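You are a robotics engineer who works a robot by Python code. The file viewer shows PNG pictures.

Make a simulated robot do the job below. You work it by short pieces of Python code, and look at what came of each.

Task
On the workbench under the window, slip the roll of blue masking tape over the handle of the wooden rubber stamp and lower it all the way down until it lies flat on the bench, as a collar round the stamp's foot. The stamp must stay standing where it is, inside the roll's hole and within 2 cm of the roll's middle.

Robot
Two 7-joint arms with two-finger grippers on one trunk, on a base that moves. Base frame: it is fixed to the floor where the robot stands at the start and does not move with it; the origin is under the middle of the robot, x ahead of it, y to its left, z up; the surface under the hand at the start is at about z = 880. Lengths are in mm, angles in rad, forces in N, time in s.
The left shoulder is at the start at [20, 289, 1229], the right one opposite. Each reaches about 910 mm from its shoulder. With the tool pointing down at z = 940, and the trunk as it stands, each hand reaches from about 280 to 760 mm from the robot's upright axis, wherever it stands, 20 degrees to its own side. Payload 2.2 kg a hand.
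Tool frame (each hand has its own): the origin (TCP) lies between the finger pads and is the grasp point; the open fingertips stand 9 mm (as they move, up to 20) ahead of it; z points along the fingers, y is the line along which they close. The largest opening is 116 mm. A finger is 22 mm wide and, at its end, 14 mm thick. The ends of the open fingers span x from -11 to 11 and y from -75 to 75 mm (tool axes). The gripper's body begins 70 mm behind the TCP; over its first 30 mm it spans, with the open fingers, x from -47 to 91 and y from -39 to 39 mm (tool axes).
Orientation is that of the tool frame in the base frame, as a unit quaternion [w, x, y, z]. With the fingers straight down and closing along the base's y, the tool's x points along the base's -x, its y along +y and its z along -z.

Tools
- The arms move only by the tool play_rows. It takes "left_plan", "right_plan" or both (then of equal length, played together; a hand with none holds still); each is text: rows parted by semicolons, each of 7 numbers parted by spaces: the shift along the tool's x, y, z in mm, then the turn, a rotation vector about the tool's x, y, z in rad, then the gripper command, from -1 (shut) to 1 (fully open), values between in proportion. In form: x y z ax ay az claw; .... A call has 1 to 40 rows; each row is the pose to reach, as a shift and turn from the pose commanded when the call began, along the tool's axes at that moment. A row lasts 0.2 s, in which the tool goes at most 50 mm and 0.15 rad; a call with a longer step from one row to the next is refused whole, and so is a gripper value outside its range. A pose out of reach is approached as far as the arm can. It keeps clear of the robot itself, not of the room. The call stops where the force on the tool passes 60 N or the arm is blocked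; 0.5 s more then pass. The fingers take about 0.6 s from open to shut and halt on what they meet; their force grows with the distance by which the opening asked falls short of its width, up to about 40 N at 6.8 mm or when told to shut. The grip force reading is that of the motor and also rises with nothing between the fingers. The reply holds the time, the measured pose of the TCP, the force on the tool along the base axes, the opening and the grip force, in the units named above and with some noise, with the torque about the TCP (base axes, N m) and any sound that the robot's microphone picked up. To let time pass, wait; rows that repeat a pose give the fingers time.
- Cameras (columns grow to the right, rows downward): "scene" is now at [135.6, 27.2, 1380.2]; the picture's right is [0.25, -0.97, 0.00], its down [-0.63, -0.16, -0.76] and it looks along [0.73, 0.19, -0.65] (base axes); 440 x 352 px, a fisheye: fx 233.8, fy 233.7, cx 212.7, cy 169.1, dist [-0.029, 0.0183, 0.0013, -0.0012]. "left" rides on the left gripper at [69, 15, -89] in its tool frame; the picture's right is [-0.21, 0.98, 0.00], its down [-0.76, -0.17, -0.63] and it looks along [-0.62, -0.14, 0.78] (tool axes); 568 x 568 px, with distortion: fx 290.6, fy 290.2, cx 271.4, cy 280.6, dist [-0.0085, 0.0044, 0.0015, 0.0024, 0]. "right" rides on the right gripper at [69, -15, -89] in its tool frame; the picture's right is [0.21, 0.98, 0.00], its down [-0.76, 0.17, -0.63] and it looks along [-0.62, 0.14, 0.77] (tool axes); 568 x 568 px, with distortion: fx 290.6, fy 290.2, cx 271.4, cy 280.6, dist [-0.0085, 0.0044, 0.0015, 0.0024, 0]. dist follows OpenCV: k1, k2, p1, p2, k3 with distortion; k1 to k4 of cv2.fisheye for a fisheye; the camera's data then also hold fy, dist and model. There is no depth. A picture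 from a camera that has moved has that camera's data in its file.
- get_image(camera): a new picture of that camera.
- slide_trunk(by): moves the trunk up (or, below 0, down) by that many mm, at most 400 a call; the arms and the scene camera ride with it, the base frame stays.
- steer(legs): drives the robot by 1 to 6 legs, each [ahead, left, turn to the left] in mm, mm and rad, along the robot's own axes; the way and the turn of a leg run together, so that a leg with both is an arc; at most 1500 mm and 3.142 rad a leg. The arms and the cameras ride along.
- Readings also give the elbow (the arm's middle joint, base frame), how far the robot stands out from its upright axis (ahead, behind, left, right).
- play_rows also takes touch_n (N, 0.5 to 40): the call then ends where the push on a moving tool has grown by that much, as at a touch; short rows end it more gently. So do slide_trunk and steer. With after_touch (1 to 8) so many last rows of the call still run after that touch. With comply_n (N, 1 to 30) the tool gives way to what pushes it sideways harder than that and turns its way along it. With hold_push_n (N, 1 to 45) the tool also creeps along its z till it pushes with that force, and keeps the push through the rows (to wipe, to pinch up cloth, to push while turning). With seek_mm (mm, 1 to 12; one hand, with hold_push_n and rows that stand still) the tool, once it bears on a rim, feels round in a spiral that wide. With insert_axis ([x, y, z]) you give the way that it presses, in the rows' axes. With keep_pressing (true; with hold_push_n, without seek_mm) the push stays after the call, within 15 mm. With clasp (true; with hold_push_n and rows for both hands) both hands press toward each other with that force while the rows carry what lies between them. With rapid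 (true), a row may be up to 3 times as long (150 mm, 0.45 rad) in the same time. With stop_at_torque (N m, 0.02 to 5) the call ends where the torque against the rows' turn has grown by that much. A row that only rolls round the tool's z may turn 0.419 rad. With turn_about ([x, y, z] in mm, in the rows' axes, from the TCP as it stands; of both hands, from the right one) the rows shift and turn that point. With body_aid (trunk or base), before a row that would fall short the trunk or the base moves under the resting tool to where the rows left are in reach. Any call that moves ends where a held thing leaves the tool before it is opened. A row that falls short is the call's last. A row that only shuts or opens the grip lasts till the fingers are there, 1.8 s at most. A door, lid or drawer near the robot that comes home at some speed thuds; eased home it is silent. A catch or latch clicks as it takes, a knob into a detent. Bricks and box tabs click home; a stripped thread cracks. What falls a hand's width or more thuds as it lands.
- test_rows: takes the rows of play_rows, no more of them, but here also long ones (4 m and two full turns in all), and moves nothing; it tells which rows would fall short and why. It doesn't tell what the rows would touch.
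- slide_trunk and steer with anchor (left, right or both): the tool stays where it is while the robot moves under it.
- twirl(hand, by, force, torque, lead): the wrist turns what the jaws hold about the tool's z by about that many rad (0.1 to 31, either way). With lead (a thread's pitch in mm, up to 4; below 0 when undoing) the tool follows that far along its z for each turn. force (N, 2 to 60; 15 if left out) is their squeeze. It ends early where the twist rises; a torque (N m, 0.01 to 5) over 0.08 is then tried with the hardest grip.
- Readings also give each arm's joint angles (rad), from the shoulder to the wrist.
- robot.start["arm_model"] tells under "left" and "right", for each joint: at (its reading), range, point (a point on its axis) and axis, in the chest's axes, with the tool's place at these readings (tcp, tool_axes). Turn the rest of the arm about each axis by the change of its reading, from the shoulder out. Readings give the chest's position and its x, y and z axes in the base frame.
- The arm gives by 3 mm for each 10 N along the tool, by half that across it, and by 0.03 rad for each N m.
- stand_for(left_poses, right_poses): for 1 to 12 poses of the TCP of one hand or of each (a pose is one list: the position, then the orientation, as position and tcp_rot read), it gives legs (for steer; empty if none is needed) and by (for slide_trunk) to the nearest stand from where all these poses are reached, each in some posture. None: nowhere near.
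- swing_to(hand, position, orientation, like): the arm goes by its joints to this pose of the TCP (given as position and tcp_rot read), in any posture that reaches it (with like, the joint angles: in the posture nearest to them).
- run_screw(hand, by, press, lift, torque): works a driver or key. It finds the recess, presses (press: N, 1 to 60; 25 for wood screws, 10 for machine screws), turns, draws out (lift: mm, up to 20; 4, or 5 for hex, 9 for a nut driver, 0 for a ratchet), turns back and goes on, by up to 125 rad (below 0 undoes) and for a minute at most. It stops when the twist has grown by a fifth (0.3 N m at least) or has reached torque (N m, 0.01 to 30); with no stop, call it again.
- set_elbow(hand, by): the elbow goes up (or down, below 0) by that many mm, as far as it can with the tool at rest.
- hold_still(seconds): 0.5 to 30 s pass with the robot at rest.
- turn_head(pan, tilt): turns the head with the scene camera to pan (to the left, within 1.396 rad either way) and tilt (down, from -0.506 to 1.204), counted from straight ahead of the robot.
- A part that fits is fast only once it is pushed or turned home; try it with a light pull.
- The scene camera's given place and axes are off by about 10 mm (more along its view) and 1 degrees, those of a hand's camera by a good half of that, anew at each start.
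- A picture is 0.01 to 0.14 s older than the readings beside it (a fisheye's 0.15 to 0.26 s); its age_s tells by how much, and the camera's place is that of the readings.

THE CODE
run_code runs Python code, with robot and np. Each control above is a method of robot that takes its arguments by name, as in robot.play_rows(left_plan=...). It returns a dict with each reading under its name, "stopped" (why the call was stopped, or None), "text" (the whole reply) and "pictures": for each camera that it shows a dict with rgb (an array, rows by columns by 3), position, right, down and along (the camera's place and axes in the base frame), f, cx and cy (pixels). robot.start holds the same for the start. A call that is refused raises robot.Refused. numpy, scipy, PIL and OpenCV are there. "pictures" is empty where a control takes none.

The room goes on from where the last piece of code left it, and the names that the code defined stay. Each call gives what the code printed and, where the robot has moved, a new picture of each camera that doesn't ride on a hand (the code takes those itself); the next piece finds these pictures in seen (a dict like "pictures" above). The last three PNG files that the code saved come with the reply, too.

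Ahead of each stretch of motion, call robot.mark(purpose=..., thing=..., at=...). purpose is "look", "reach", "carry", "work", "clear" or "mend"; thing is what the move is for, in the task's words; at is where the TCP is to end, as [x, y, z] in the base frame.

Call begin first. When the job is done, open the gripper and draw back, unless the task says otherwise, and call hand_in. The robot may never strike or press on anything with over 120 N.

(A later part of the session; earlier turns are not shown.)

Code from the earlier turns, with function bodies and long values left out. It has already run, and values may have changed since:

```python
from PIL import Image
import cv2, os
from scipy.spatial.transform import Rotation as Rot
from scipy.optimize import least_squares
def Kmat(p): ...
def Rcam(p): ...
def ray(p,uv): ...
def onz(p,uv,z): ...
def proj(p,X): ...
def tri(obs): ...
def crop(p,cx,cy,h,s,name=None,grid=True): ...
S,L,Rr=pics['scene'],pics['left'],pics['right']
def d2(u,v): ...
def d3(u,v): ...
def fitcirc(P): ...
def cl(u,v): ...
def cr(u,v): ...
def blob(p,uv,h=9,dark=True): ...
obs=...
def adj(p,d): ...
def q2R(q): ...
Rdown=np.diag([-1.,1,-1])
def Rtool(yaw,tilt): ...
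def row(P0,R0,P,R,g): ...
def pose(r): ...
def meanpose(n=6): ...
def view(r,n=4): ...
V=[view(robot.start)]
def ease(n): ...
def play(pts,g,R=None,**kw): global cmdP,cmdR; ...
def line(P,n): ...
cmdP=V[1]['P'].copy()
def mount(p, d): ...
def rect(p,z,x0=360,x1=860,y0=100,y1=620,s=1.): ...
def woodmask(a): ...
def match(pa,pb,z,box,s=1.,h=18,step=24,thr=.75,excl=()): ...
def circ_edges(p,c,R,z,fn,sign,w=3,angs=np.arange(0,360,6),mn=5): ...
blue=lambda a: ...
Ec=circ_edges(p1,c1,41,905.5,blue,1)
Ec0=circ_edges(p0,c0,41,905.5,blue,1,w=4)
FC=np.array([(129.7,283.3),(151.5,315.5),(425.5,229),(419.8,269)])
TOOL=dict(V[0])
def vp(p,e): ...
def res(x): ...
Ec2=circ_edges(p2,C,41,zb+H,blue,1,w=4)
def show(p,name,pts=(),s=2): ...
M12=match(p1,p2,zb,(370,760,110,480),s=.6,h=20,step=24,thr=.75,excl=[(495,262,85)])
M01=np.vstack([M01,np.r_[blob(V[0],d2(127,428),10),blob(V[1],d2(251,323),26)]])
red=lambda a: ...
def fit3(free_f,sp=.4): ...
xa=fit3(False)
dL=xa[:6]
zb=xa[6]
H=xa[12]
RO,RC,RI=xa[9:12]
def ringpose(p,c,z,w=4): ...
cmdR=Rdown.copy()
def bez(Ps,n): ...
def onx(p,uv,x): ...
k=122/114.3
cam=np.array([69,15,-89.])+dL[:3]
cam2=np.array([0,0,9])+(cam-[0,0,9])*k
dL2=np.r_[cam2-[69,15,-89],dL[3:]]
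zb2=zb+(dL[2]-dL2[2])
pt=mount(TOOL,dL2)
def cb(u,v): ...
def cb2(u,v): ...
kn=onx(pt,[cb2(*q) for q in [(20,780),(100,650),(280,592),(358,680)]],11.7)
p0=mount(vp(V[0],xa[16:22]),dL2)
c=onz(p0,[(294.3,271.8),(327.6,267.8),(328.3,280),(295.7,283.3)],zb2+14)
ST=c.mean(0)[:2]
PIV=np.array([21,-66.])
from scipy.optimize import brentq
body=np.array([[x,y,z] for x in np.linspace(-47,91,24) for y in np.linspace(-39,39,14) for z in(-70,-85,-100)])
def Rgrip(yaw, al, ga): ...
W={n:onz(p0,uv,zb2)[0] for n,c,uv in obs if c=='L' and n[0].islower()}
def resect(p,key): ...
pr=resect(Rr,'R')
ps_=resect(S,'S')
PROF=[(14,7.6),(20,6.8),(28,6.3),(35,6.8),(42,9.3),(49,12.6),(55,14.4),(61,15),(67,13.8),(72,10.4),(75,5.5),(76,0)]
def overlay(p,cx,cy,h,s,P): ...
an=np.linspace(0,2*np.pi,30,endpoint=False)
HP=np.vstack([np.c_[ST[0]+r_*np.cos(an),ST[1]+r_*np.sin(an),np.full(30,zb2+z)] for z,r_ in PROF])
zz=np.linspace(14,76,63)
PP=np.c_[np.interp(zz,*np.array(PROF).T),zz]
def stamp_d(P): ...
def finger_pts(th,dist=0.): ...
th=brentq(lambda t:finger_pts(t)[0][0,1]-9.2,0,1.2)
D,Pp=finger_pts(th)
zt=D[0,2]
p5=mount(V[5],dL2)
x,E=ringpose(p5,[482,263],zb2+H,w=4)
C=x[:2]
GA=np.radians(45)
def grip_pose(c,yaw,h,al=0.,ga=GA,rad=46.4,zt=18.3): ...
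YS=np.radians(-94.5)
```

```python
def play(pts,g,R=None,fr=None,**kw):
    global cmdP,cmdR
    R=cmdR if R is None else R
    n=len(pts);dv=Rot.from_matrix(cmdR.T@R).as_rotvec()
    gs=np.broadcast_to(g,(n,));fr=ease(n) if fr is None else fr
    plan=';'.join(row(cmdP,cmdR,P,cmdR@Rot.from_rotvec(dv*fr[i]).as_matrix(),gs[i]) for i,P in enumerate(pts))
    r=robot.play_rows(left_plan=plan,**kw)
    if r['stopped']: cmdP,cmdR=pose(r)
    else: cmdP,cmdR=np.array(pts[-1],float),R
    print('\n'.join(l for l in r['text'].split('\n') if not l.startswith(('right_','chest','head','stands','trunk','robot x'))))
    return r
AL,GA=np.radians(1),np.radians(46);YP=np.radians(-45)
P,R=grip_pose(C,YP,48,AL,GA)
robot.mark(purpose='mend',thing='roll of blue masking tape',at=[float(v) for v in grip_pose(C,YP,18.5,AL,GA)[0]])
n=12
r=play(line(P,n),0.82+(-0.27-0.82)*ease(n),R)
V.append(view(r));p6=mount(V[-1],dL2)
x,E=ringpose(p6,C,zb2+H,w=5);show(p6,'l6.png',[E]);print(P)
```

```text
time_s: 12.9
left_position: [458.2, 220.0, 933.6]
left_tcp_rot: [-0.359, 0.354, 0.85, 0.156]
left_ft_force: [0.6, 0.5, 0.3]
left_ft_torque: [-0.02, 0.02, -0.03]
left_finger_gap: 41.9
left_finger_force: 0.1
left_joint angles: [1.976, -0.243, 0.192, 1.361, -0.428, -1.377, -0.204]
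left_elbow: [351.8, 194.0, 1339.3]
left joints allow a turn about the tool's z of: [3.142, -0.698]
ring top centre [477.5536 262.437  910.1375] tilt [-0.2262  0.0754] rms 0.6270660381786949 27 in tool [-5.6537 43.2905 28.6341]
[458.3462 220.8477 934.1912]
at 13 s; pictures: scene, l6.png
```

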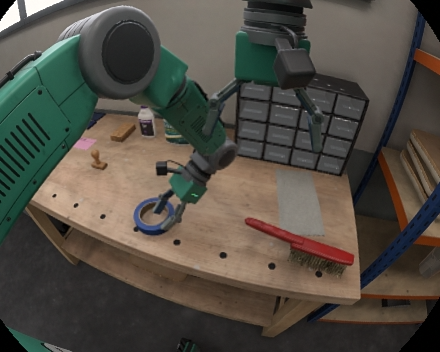

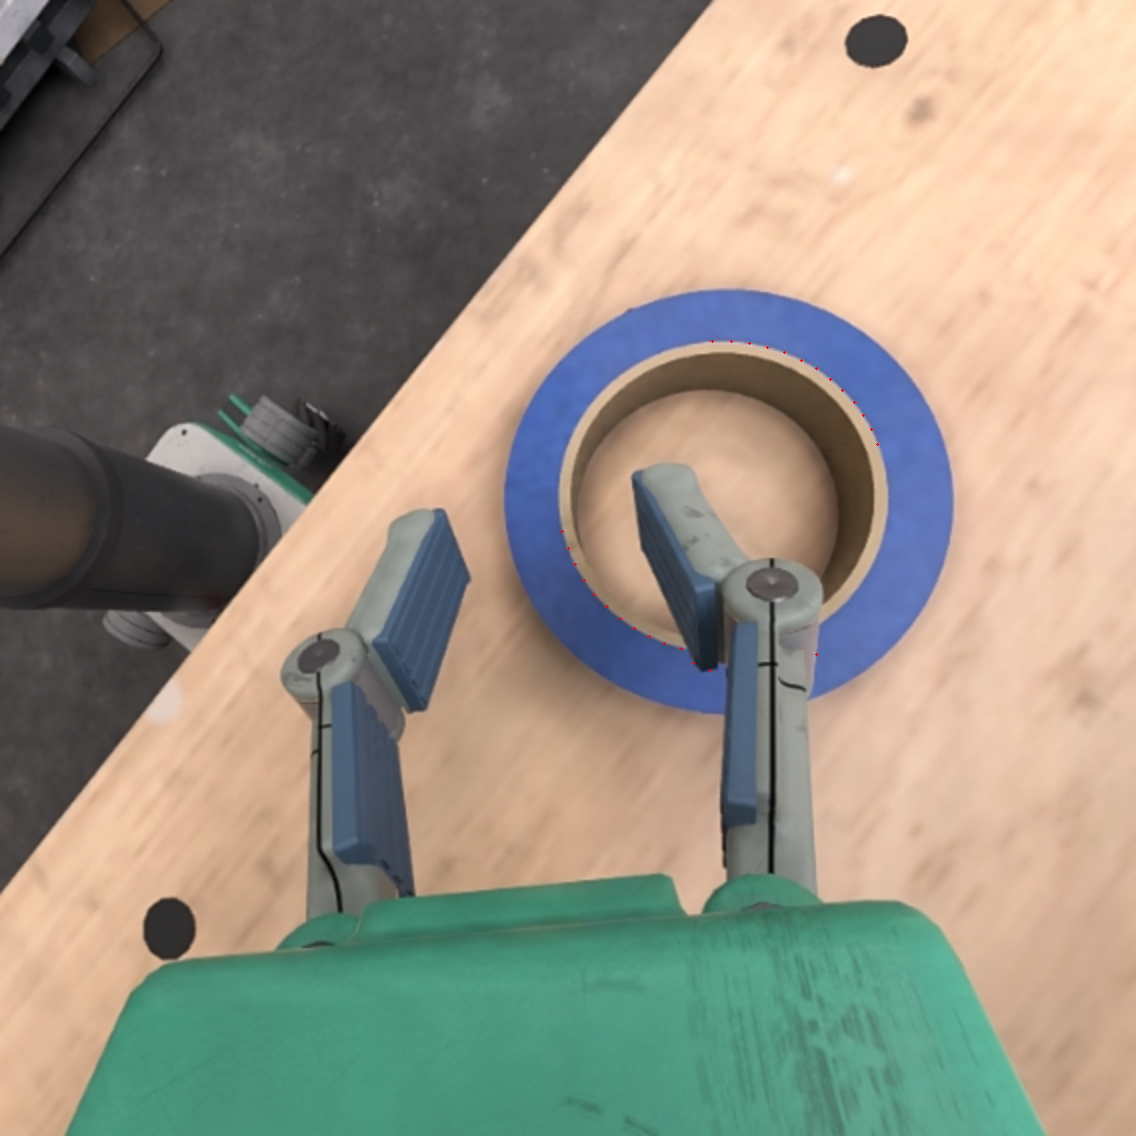

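```python
c6,R6,_=fitcirc(onz(p6,[d2(*q) for q in [(558,495),(722,341),(888,495),(680,648)]],zb2+H));print(c6,R6)
zguess=p6['position'][2]-(p6['position'][2]-zb2-H)*RC/R6
c6=fitcirc(onz(p6,[d2(*q) for q in [(558,495),(722,341),(888,495),(680,648)]],zguess))[0]
x6,E6=ringpose(p6,c6,zguess,w=2.5)
def clean(p,E,z):
    for _ in range(3):
        c,R,s=fitcirc(onz(p,E,z));e=np.abs(np.linalg.norm(onz(p,E,z)[:,:2]-c,axis=1)-R);E=E[e<max(.25,2*s)]
    return E
E6=clean(p6,E6,x6[2]);x5,E5=ringpose(p5,C,zb2+H)
def holec(p,uv,z):
    c=onz(p,uv,z)[0,:2]
    for _ in range(2):
        E=circ_edges(p,c,9,z,red,1,w=3,angs=np.arange(0,360,10));c=fitcirc(onz(p,E,z))[0]
    return proj(p,np.r_[c,z])[0]
Pv={i:mount(V[i],dL2) for i in(0,1,2,5,6)}
O=[(0,'h4',holec(Pv[0],d2(127,428),zb2)),(1,'h4',holec(Pv[1],d2(251,323),zb2)),(2,'h4',holec(Pv[2],d2(106,339),zb2)),(5,'h4',holec(Pv[5],d2(61,230),zb2)),(6,'h4',holec(Pv[6],d2(169,928),x6[2]-H)),
   (0,'h6',holec(Pv[0],d2(404,382),zb2)),(6,'h6',holec(Pv[6],d2(876,41),x6[2]-H))]
for i,uv,h in((0,d2(383,421),5),(1,d2(1036,284),16),(5,d2(964,178),18),(6,d2(920,108),14)): O.append((i,'k',blob(V[i],uv,h)))
for i,n,uv in O: print(i,n,uv,onz(Pv[i],uv,zb2)[0])
M15=match(Pv[1],Pv[5],zb2,(370,760,110,480),s=.6,h=20,step=24,thr=.8,excl=[(490,262,85)])
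p6s=dict(Pv[6]);p6s['position']=p6['position']+x5[:3]-x6[:3]
M16=match(Pv[1],p6s,zb2,(370,660,110,480),s=.6,h=20,step=24,thr=.75,excl=[(490,262,85)]);print(len(M15),len(M16))
ids=[0,1,2,5,6];MM=[(0,1,M01),(1,2,M12),(1,5,M15),(1,6,M16)]
def res(x):
    d=x[:6];zb,cx,cy,cx2,cy2,Rc,H=x[6:13];Q=dict(zip(['h4','h6','k'],x[13:19].reshape(3,2)));e=x[19:].reshape(-1,6)
    ps={i:mount(vp(V[i],e[j]),d) for j,i in enumerate(ids)}
    r=[((proj(ps[a],onz(ps[b],M[:,2:],zb))-M[:,:2])/.3).ravel() for a,b,M in MM]
    for i,E,c,s in((1,Ec,(cx,cy),.2),(2,Ec2,(cx,cy),.2),(0,Ec0,(cx,cy),1),(5,E5,(cx2,cy2),.2),(6,E6,(cx2,cy2),.2)):
        r.append((np.linalg.norm(onz(ps[i],E,zb+H)[:,:2]-c,axis=1)-Rc)/s)
    for i,n,uv in O: r.append((proj(ps[i],np.r_[Q[n],zb])[0]-uv)/(1 if n=='k' else .3))
    r.append(d/[8,5,8,.01,.01,.01]);r.append((e/[.45,.45,.45,.002,.002,.002]).ravel())
    return np.concatenate(r)
sol=least_squares(res,np.r_[dL2,zb2,C,C,41,25,423,177,438,418,462,402,np.zeros(30)],x_scale='jac',loss='soft_l1')
sd=np.sqrt(np.diag(np.linalg.inv(sol.jac.T@sol.jac)));xf=sol.x
print(sol.cost,len(sol.fun));print(xf[:6],sd[:6]);print(xf[6:13],sd[6:13]);print(xf[13:19]);print(xf[19:].reshape(-1,6))
pt=mount(TOOL,xf[:6])
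print('open',onx(pt,FC[[0,2]],10),onx(pt,FC[[1,3]],-10))
Image.fromarray(np.hstack([crop(V[6],195,305,60,7),crop(V[6],365,285,60,7)])).save('a.png')
```

```text
[475.2976 263.5112] 40.74364474348759
ring top centre [475.2805 264.0106 897.0315] tilt [-0.0042  0.006 ] rms 0.06487945979388536 53 in tool [-13.2015  42.6284  39.6796]
ring top centre [482.045  263.21   898.8068] tilt [-0.0029  0.0007] rms 0.04465646208354637 60 in tool [ 20.6279 -28.1764  56.8326]
0 h4 [ 63.0834 213.7616] [426.6296 177.046  873.4809]
1 h4 [125.3817 161.597 ] [425.2373 179.5646 873.4809]
2 h4 [ 52.9339 170.0669] [425.6497 179.4749 873.4809]
5 h4 [ 30.2405 115.4513] [427.1912 179.7119 873.4809]
6 h4 [ 84.0977 463.8123] [413.8143  61.9047 873.4809]
0 h6 [201.9196 190.9549] [440.8533 417.1276 873.4809]
6 h6 [437.5891  20.1695] [434.5454 418.4514 873.4809]
0 k [195.9326 207.3315] [464.8606 397.5967 873.4809]
1 k [517.9389 141.7964] [463.9942 404.4955 873.4809]
5 k [481.3527  89.635 ] [465.9918 405.1619 873.4809]
6 k [460.1645  55.2245] [458.99   403.7805 873.4809]
179 35
1018.3299623248373 1226
[ 9.021   2.7563 -3.5023 -0.0076  0.005  -0.0025] [2.3036 5.0448 5.0095 0.0012 0.0012 0.0022]
[877.8767 481.6768 265.6298 477.5559 265.1649  41.0621  24.9033] [5.0262 2.2953 5.0388 2.2923 5.0383 0.0938 0.1389]
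[422.959  181.7326 436.3321 421.4087 460.9516 406.7451]
[[-0.1681  0.4187 -0.3439  0.0013  0.0024 -0.0001]
 [ 0.8793 -0.1391  0.0262 -0.0004  0.0003  0.0003]
 [ 0.2424  0.4193  0.8184 -0.0002 -0.0015  0.0003]
 [-1.233  -0.5172 -0.3871 -0.001  -0.0004 -0.0003]
 [-0.0338 -0.1483  0.1546  0.0003 -0.0003 -0.0005]]
open [[ 10.     -62.368    9.7334]
 [ 10.      66.1267   9.786 ]] [[-10.     -61.1099   8.1791]
 [-10.      65.7883   9.5617]]
at 13 s; pictures: a.png
```

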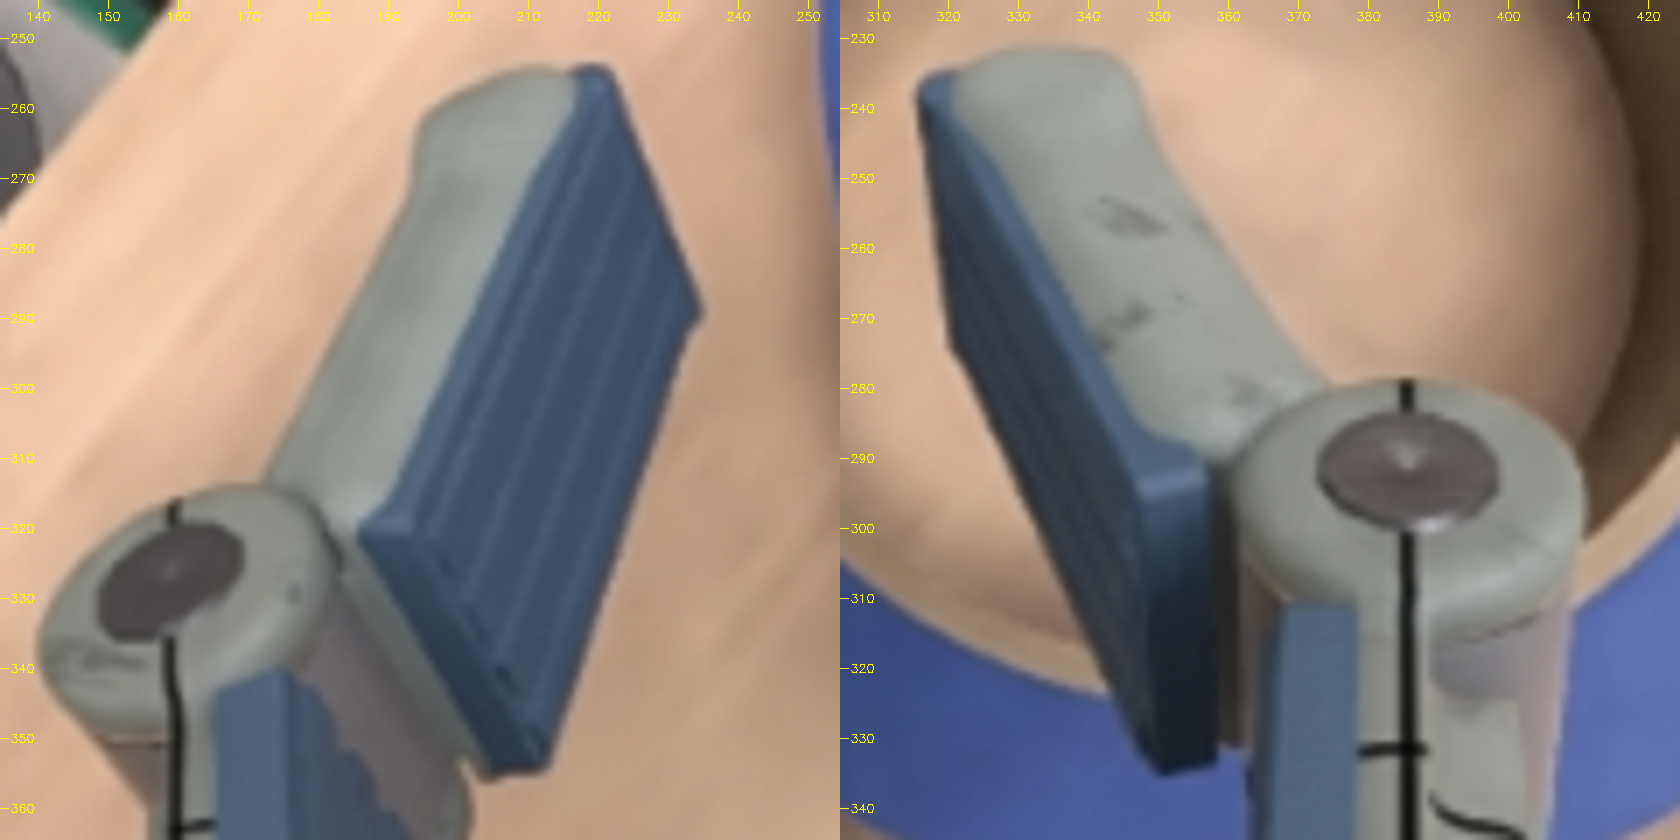

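```python
O=[o for o in O if not(o[0]==6 and o[1]=='h4') and not(o[0]==0 and o[1]=='k')]
FC6=np.array([(221.8,254.3),(235,289),(315.4,237),(320,274)])
def res2(x):
    g,w,zt,g6,z6=x[-5:];pt=mount(TOOL,x[:6])
    return np.r_[res(x[:-5]),((proj(pt,[(w,-g/2,zt),(-w,-g/2,zt),(w,g/2,zt),(-w,g/2,zt)])-FC)/np.array([[.6,.8],[.6,.8],[.6,.8],[.6,2]])).ravel(),
       ((proj(pt,[(w,-g6/2,z6),(-w,-g6/2,z6),(w,g6/2,z6),(-w,g6/2,z6)])-FC6)/.7).ravel(),(zt-9)/.7,(g-123)/3]
sol=least_squares(res2,np.r_[xf,124,10.5,9,42,20],x_scale='jac',loss='soft_l1')
sd=np.sqrt(np.diag(np.linalg.inv(sol.jac.T@sol.jac)));xg=sol.x
print(sol.cost,len(sol.fun));print(xg[:6],sd[:6]);print(xg[6:13],sd[6:13]);print(xg[13:19]);print(xg[19:-5].reshape(-1,6));print(xg[-5:],sd[-5:])
dL3=xg[:6];pt=mount(TOOL,dL3);w=xg[-4]
print('pad top',onx(pt,[(193.5,319),(347,294)],w),onx(pt,[(213,353.5),(348,333)],-w))
print('knuckle',onx(pt,[(159,327),(385.5,292)],12.5),onx(pt,[(140,338),(411,296),(360.5,294)],10.5))
print('prox back',onx(pt,[d2(818,640),d2(808,700),d2(812,800),d2(818,895)],9))
```

```text
133.67050714988272 1240
[ 9.8796  0.9778 -4.8549 -0.0077  0.0048 -0.0019] [0.5566 0.2394 0.7722 0.0011 0.0012 0.0018]
[879.3971 480.725  263.9067 476.6008 263.442   41.0533  24.8447] [0.7721 0.457  0.3443 0.4498 0.3445 0.0883 0.1392]
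[421.956  180.2018 435.4722 419.617  460.0999 405.0085]
[[-0.158   0.3641 -0.3708  0.0014  0.0024  0.    ]
 [ 0.7885 -0.0502  0.0625 -0.0005  0.0003  0.0002]
 [ 0.1578  0.5034  0.8732 -0.0003 -0.0015  0.0002]
 [-1.3233 -0.4636 -0.3429 -0.0011 -0.0005 -0.0004]
 [ 0.0355 -0.2935  0.0994  0.0004 -0.0002 -0.0005]]
[128.7957  10.6622   8.7386  43.2255  18.2722] [0.9073 0.1779 0.6434 0.4708 0.7622]
pad top [[ 10.6622 -26.9119 -21.4483]
 [ 10.6622  27.3899 -21.3188]] [[-10.6622 -27.2238 -20.6842]
 [-10.6622  26.8857 -20.1142]]
knuckle [[ 12.5    -38.3874 -24.6138]
 [ 12.5     38.6425 -25.1575]] [[ 10.5    -46.0416 -26.517 ]
 [ 10.5     45.9603 -26.6272]
 [ 10.5     31.5995 -22.1721]]
prox back [[  9.      42.506  -34.6295]
 [  9.      37.582  -44.6712]
 [  9.      33.2444 -58.3944]
 [  9.      30.2579 -68.5248]]
at 13 s; pictures: none, as the robot has not moved
```

```python
zb2=xg[6];C=xg[9:11].copy();RC=xg[11];H=xg[12]
cmdP=V[6]['P']+xg[19:-5].reshape(-1,6)[4,:3]
P,R=grip_pose(C,YP,18.3,AL,GA,rad=46.5,zt=17.8)
robot.mark(purpose='mend',thing='roll of blue masking tape',at=[float(v) for v in P])
s=ease(7);pts=[np.r_[cmdP[:2]+(P-cmdP)[:2]*min(1,1.6*e),cmdP[2]+(P-cmdP)[2]*e] for e in s]
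r=play(pts,-0.27,R,touch_n=4)
if not r['stopped']:
    r=play([cmdP]*3,[-0.55,-0.8,-1])
V.append(view(r));p7=mount(V[-1],dL3)
x7,E=ringpose(p7,C,zb2+H,w=3);show(p7,'l7.png',[E]);print(P)
```

```text
time_s: 14.6
left_position: [450.7, 221.7, 909.4]
left_tcp_rot: [-0.358, 0.354, 0.849, 0.157]
left_ft_force: [-0.3, 0.4, -0.1]
left_ft_torque: [0.03, -0.02, 0.02]
left_finger_gap: 41.9
left_finger_force: 0.1
left_joint angles: [1.923, -0.202, 0.239, 1.361, -0.501, -1.361, -0.141]
left_elbow: [366.7, 205.8, 1323.6]
left joints allow a turn about the tool's z of: [3.142, -1.047]
time_s: 15.9
left_position: [452.5, 221.9, 909.1]
left_tcp_rot: [-0.359, 0.358, 0.848, 0.155]
left_ft_force: [1.0, -0.4, -0.1]
left_mean force: [-0.01, -0.02, 0.02]
left_ft_torque: [-0.02, -0.01, -0.01]
left_finger_gap: 17.0
left_finger_force: 40.1
left_joint angles: [1.923, -0.202, 0.239, 1.36, -0.504, -1.361, -0.15]
left_elbow: [366.7, 205.8, 1323.6]
left joints allow a turn about the tool's z of: [3.142, -1.047]
ring top centre [477.7325 263.0105 903.6056] tilt [0.0015 0.0054] rms 0.07787252318586071 55 in tool [ 4.1648 46.6929 12.6244]
[452.5533 221.2893 910.0601]
at 16 s; pictures: scene, l7.png
```

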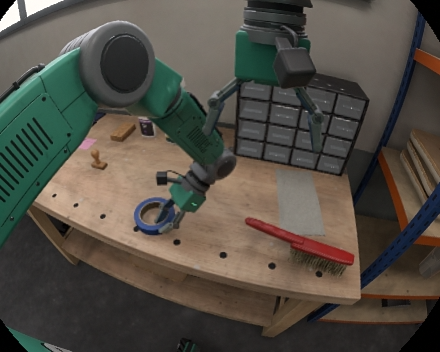

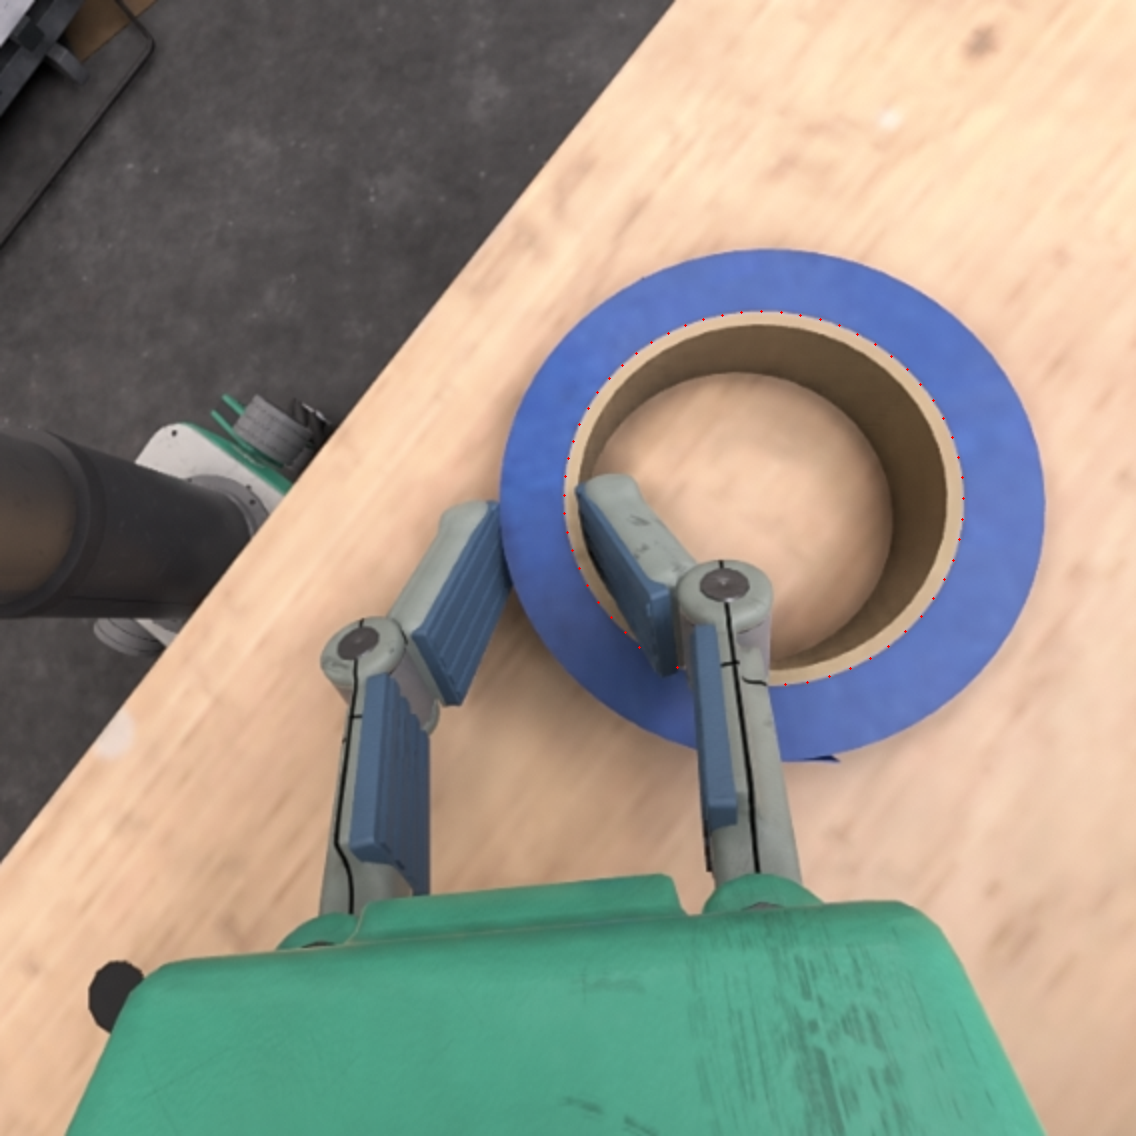

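```python
p0=mount(vp(V[0],xg[19:25]),dL3)
c=onz(p0,[(294.3,271.8),(327.6,267.8),(328.3,280),(295.7,283.3)],zb2+15);ST=c.mean(0)[:2];print(c,ST)
ringT=p7['R'].T@(x7[:3]-p7['P'])   # top centre of the roll in the tool
uS=np.array([-np.sin(YS),np.cos(YS)])
R1=Rgrip(YS,AL,GA)
A0=cmdP+cmdR@ringT;A1=np.r_[ST-7*uS,zb2+H+93]
n=20
cs_=bez([A0,A0+[0,0,125],A1+[-30,-60,30],A1],n)
t=np.clip((np.arange(1,n+1)-2)/(n-2),0,1);fr=t*t*(3-2*t)
pts=[c_-Rgrip(YP+(YS-YP)*f,AL,GA)@ringT for c_,f in zip(cs_,fr)]
robot.mark(purpose='carry',thing='roll of blue masking tape',at=[float(v) for v in np.r_[ST-2*uS,zb2+H]-R1@ringT])
r=play(pts,-1,R1,fr=fr)
V.append(view(r));p8=mount(V[-1],dL3)
g=p8['P']+p8['R']@ringT
x8,E=ringpose(p8,g[:2],g[2],w=3);show(p8,'l8.png',[E,proj(p8,c)]);print(pts[-1])
```

```text
[[613.5664 536.1916 894.3971]
 [617.6741 597.3134 894.3971]
 [646.7673 595.8994 894.3971]
 [641.4021 534.2721 894.3971]] [629.8525 565.9192]
time_s: 18.0
left_position: [484.0, 314.2, 1003.1]
left_tcp_rot: [-0.337, 0.455, 0.8, 0.198]
left_ft_force: [-0.3, 0.0, 0.0]
left_ft_torque: [0.01, 0.0, 0.01]
left_finger_gap: 0.0
left_finger_force: 32.0
left_joint angles: [2.152, -0.087, 0.194, 1.527, -0.7, -1.332, -0.393]
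left_elbow: [340.1, 249.9, 1403.6]
left joints allow a turn about the tool's z of: [2.793, -1.396]
stopped in row 9 (left hand): the held thing left the tool; the commanded pose is now the measured one
ring top centre [ 538.5219  329.7624 1116.685 ] tilt [-1.1486 -0.523 ] rms 0.0001229618060715389 7 in tool [ 71.4257  56.0254 -88.7463]
[ 575.2192  558.7969 1002.448 ]
at 18 s; pictures: scene, l8.png
```

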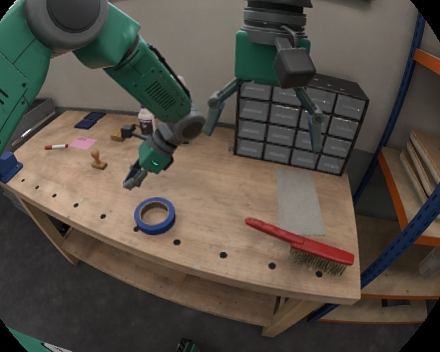

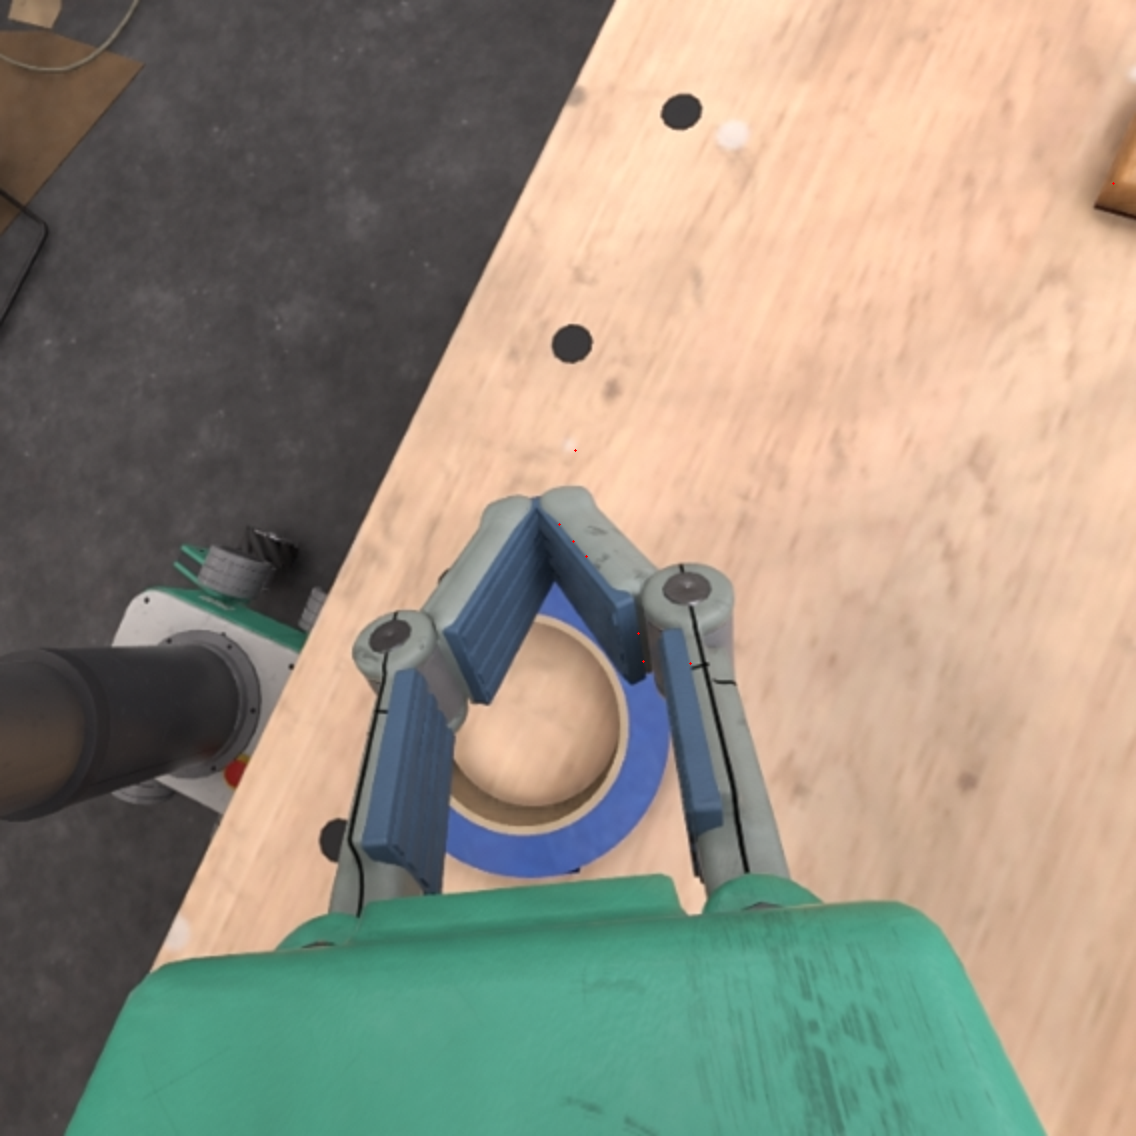

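```python
print(r['text'])
c8,R8,_=fitcirc(onz(p8,[d2(*q) for q in [(629,725),(525,835),(450,810),(560,620),(600,800)]],zb2+H));print(c8,R8)
for i,uv,cc in ((1,d2(513,608),xg[7:9]),(5,d2(358,552),C),(7,d2(838,762),x7[:2]),(8,d2(580,871),c8)):
    q=onz(mount(V[i],dL3),uv,zb2+H)[0,:2]-cc;print(i,np.degrees(np.arctan2(q[1],q[0])),np.hypot(*q))
Image.fromarray(np.hstack([crop(V[7],280,290,60,7),crop(V[8],275,295,60,7)])).save('a.png')
print(onx(mount(TOOL,dL3),[d2(498,502),d2(576,486)],10.66),onx(mount(TOOL,dL3),[d2(358,643),d2(724,583),d2(390,633),d2(686,587)],12.5))
```

```text
time_s: 18.0
left_position: [484.0, 314.2, 1003.1]
left_tcp_rot: [-0.337, 0.455, 0.8, 0.198]
left_ft_force: [-0.3, 0.0, 0.0]
left_ft_torque: [0.01, 0.0, 0.01]
left_finger_gap: 0.0
left_finger_force: 32.0
left_joint angles: [2.152, -0.087, 0.194, 1.527, -0.7, -1.332, -0.393]
left_elbow: [340.1, 249.9, 1403.6]
right_position: [400.9, 17.6, 1231.1]
right_tcp_rot: [-0.001, 0.0, 1.0, -0.001]
right_ft_force: [-0.6, 0.8, -0.4]
right_ft_torque: [-0.03, -0.03, 0.0]
right_finger_gap: 114.2
right_finger_force: 0.0
right_joint angles: [2.716, -0.103, 0.812, 1.621, -0.262, -1.161, 0.895]
right_elbow: [186.4, -227.4, 1548.7]
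left joints allow a turn about the tool's z of: [2.793, -1.396]
trunk travel left (down, up): [-373.0, 117.0]
robot x, y, heading: [0.6, 2.4, -0.003]
stands out: [623.0, 274.0, 352.0, 350.0]
chest position: [5.0, 1.7, 1228.5]
chest axes: [[1.0, -0.0001, -0.004], [0.0001, 1.0, -0.0014], [0.004, 0.0014, 1.0]]
head pan, tilt: [0.253, 0.709]
stopped in row 9 (left hand): the held thing left the tool; the commanded pose is now the measured one
[477.6437 263.3938] 41.56391550673557
1 -31.429590828327292 55.69401631208547
5 -38.985165793540695 57.81881999941578
7 -40.977929219130026 57.37007716397824
8 -44.17452729432913 57.484226049544006
[[10.66   -8.6225 17.1211]
 [10.66    9.3388 17.6464]] [[ 12.5    -31.2827 -23.33  ]
 [ 12.5     31.8222 -23.0956]
 [ 12.5    -25.565  -22.1139]
 [ 12.5     25.8499 -22.6007]]
at 18 s; pictures: a.png
```

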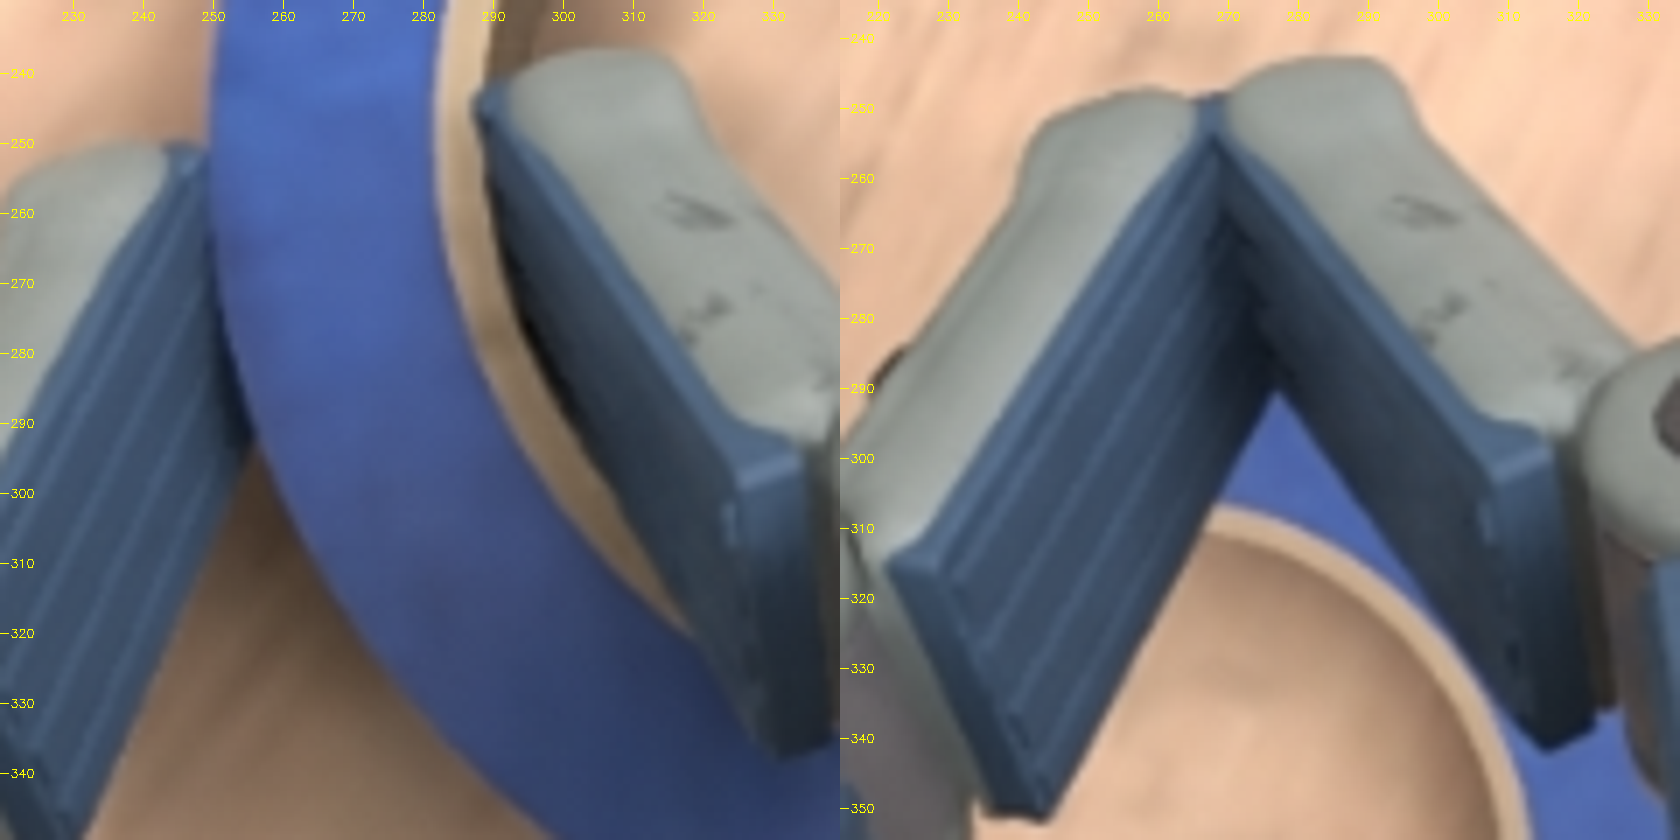

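```python
E=circ_edges(p8,c8,RC,zb2+H,blue,1,w=2.5,angs=np.arange(0,360,4));E=clean(p8,E,zb2+H);print(len(E),fitcirc(onz(p8,E,zb2+H)))
print('h6',onz(p8,holec(p8,d2(572,343),zb2),zb2),xg[15:17])
ims=[]
for i,cc in ((6,C),(7,x7[:2]),(8,c8)):
    ims.append(rect(mount(V[i],dL3),zb2+H,410,545,196,331,.25)[0])
Image.fromarray(np.hstack(ims)).save('a.png')
print(np.round(np.array(cs_[:9])-A0))
# finger model at the pinch, from the pictures
def finger_pts(gap=18.):
    tip=np.array([9.,17.5]);K=np.array([31.6,-23.2]);PV=np.array([22.2,-70.7]);pa=np.radians(-16)
    a=np.array([np.sin(pa),np.cos(pa)]);n=np.array([np.cos(pa),-np.sin(pa)])
    D=[];Pp=[]
    for s in np.linspace(0,39,27):
        for x in np.linspace(-10.7,10.7,7):
            for t in np.linspace(0,14.3-3*(x/10.7)**2,4): D.append([x,*(tip-a*s+n*t)])
    for s in np.linspace(0,1,9):
        for an in np.linspace(0,2*np.pi,20,endpoint=False):
            for x in np.linspace(-12,12,5): Pp.append([x,*(K+(PV-K)*s+7.7*np.array([np.cos(an),np.sin(an)]))])
    t=-(gap-18)/2/88.2
    def rot(P,c,t):
        Q=P.copy();v=P[:,1:]-c;Q[:,1]=c[0]+v[:,0]*np.cos(t)-v[:,1]*np.sin(t);Q[:,2]=c[1]+v[:,0]*np.sin(t)+v[:,1]*np.cos(t);return Q
    return rot(np.array(D),PV,t),rot(np.array(Pp),PV,t)
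D,Pp=finger_pts()
for al,ga,h0 in ((1,46,18),(0,40,12.5),(0,38,12),(2,36,12),(-2,42,13),(4,32,11),(8,20,10),(12,10,9),(15,0,8)):
    R=Rgrip(-np.pi/2,np.radians(al),np.radians(ga))
    T=np.array([-46.2,0,h0])-R@[0,0,17.5]
    Wp=np.vstack([D,Pp])@R.T+T;Ou=(D*[1,-1,1])@R.T+T
    f,h=stamp_d(Wp);hs=min(stamp_d(Wp+[0,0,dz])[1].min() for dz in range(0,17,4))
    ins=Wp[(Wp[:,2]<25)&(Wp[:,2]>22)&(Wp[:,1]<0)];rr=np.hypot(ins[:,0],ins[:,1])
    print(al,ga,h0,'foot %.1f handle %.1f swept %.1f rim r %.1f low %.1f'%(f.min(),h.min(),hs,rr.max(),min(Wp[:,2].min(),Ou[:,2].min())),Wp[h.argmin()].round())
```

```text
53 (array([478.3278, 263.5499]), np.float64(40.98141207014505), np.float64(0.09161331896229796))
h6 [[436.1367 420.6638 879.3971]] [435.4722 419.617 ]
[[  0.   0.   3.]
 [  0.   1.  11.]
 [  1.   3.  23.]
 [  4.   9.  39.]
 [ 10.  20.  55.]
 [ 17.  37.  70.]
 [ 27.  57.  82.]
 [ 38.  80.  92.]
 [ 50. 105.  99.]]
1 46 18 foot 8.4 handle 6.4 swept 5.2 rim r 38.7 low 7.9 [ -9. -18.  52.]
0 40 12.5 foot 6.5 handle 3.9 swept 1.5 rim r 38.5 low 3.2 [ -8. -14.  48.]
0 38 12 foot 6.4 handle 2.9 swept 0.4 rim r 38.3 low 3.0 [ -8. -13.  48.]
2 36 12 foot 7.0 handle 2.8 swept 0.7 rim r 38.6 low 2.6 [ -9. -14.  51.]
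-2 42 13 foot 6.1 handle 4.0 swept 1.2 rim r 38.1 low 3.0 [ -7. -14.  47.]
4 32 11 foot 7.3 handle 1.7 swept 0.4 rim r 38.8 low 1.5 [-10. -12.  52.]
8 20 10 foot 8.0 handle -0.9 swept -1.3 rim r 38.5 low 0.8 [-13.  -4.  55.]
12 10 9 foot 8.5 handle 1.8 swept 1.4 rim r 38.8 low -0.1 [-16.  -2.  55.]
15 0 8 foot 8.8 handle 4.1 swept 3.7 rim r 38.8 low -1.7 [-19.   0.  57.]
at 18 s; pictures: a.png
```

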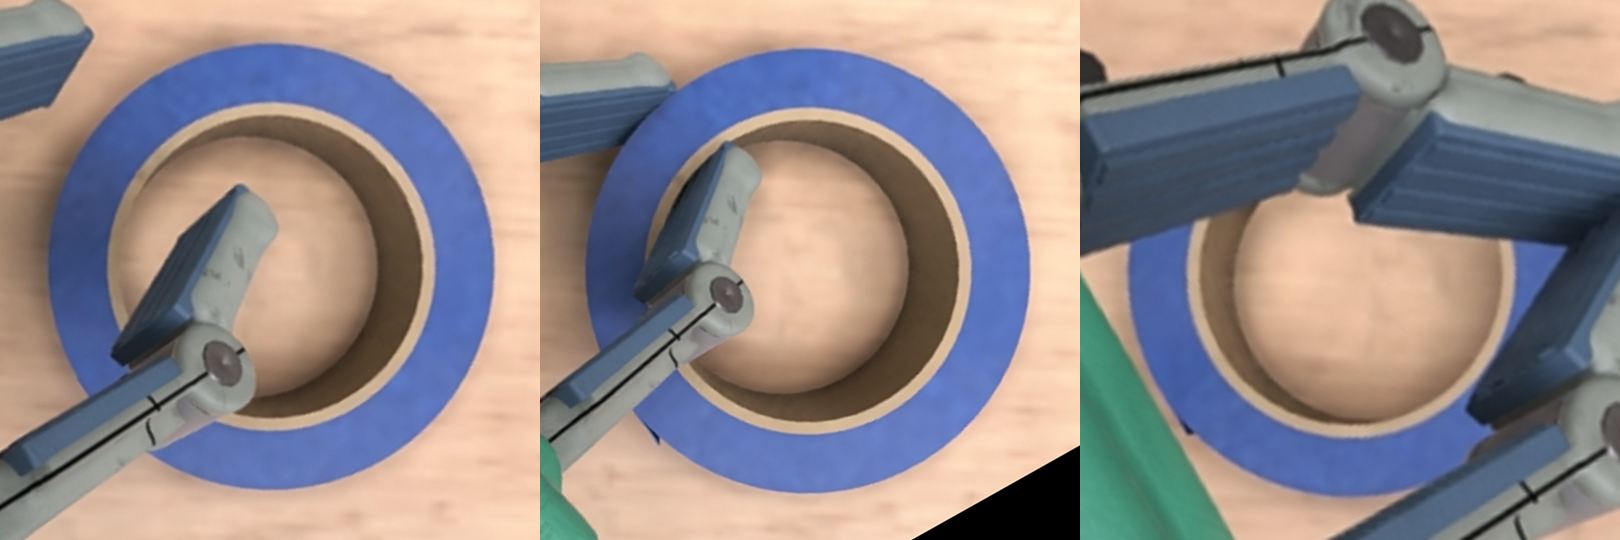

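```python
C=np.array([477.7,262.8])
AL,GA,YP=0.,np.radians(42),np.radians(-60)
P,R=grip_pose(C,YP,13.8,AL,GA,rad=46.4,zt=17.5)
Pa=P+[0,0,26]
robot.mark(purpose='mend',thing='roll of blue masking tape',at=[float(v) for v in P])
n=13
pts=bez([cmdP,cmdP+0.4*(Pa-cmdP)+[0,0,20],P+[0,0,85],P],n)
# keep the last stretch vertical
for q in pts:
    f=np.clip((q[2]-P[2]-24)/30,0,1);q[:2]=P[:2]+(q[:2]-P[:2])*f
print(np.round(np.array(pts)-P,1))
t=np.clip(np.arange(1,n+1)/7,0,1);fr=t*t*(3-2*t)
r=play(pts,-1+(0.70)*np.clip(np.arange(1,n+1)/3,0,1),R,fr=fr)
V.append(view(r));p9=mount(V[-1],dL3)
x9,E=ringpose(p9,C,zb2+H,w=3);show(p9,'l9.png',[E]);print(P,R.T@(np.r_[C,zb2+H]-P))
if not r['stopped'] and np.linalg.norm(x9[:3]-p9['P']-(np.r_[C,zb2+H]-P))<2.5:
    r=play([cmdP]*4,[-0.6,-1,-1,-1])
    V.append(view(r));p10=mount(V[-1],dL3)
    x10,E=ringpose(p10,C,zb2+H,w=3);show(p10,'l10.png',[E])
    r=play([cmdP+[0,0,z] for z in (1.5,4,6.5,8,8,8)],-1,touch_n=10)
    V.append(view(r));p11=mount(V[-1],dL3)
    x11,E=ringpose(p11,C,zb2+H+4,w=4);show(p11,'l11.png',[E])
```

```text
[[39.5 82.5 96.4]
 [36.5 76.2 94.9]
 [31.9 66.6 92.7]
 [26.1 54.5 89.4]
 [19.7 41.  84. ]
 [13.2 27.6 75.6]
 [ 7.8 16.2 63.6]
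 [ 3.3  6.8 49. ]
 [ 0.6  1.2 34.1]
 [ 0.   0.  20.5]
 [ 0.   0.   9.7]
 [ 0.   0.   2.6]
 [ 0.   0.   0. ]]
time_s: 21.0
left_position: [443.8, 227.1, 906.9]
left_tcp_rot: [-0.312, 0.467, 0.808, 0.178]
left_ft_force: [0.2, 0.3, 0.6]
left_ft_torque: [0.02, 0.03, 0.03]
left_finger_gap: 38.3
left_finger_force: 0.1
left_joint angles: [1.995, -0.22, 0.264, 1.536, -0.649, -1.178, -0.213]
left_elbow: [355.1, 201.9, 1347.8]
left joints allow a turn about the tool's z of: [3.142, -0.698]
ring top centre [478.2583 262.1043 904.9372] tilt [-0.0007  0.0017] rms 0.058485360509620235 56 in tool [ 8.4939 47.3577 10.0811]
[443.3713 229.459  906.2021] [ 7.3903 46.4     9.2922]
time_s: 22.6
left_position: [443.4, 227.1, 907.4]
left_tcp_rot: [-0.312, 0.467, 0.808, 0.178]
left_ft_force: [1.0, 0.5, 1.9]
left_mean force: [0.1, -0.11, 0.91]
left_ft_torque: [-0.01, 0.07, 0.03]
left_finger_gap: 15.1
left_finger_force: 39.5
left_joint angles: [1.997, -0.22, 0.264, 1.538, -0.648, -1.175, -0.213]
left_elbow: [356.5, 199.0, 1349.0]
left joints allow a turn about the tool's z of: [3.142, -0.698]
ring top centre [477.4616 258.3427 908.993 ] tilt [ 0.0504 -0.0442] rms 0.03632206584137368 34 in tool [ 8.6033 45.1184  5.3987]
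time_s: 24.0
left_position: [443.0, 228.3, 913.6]
left_tcp_rot: [-0.312, 0.467, 0.808, 0.178]
left_ft_force: [0.4, 0.4, -0.7]
left_mean force: [-0.06, -0.08, -0.42]
left_ft_torque: [-0.05, 0.02, -0.03]
left_finger_gap: 15.1
left_finger_force: 39.5
left_joint angles: [2.018, -0.216, 0.267, 1.552, -0.644, -1.18, -0.216]
left_elbow: [350.4, 198.6, 1355.5]
left joints allow a turn about the tool's z of: [3.142, -0.698]
ring top centre [476.8263 259.9554 914.9153] tilt [ 0.0375 -0.061 ] rms 0.04688631463959323 41 in tool [ 8.7695 45.1223  5.9232]
at 24 s; pictures: scene, l9.png, l10.png, l11.png
```

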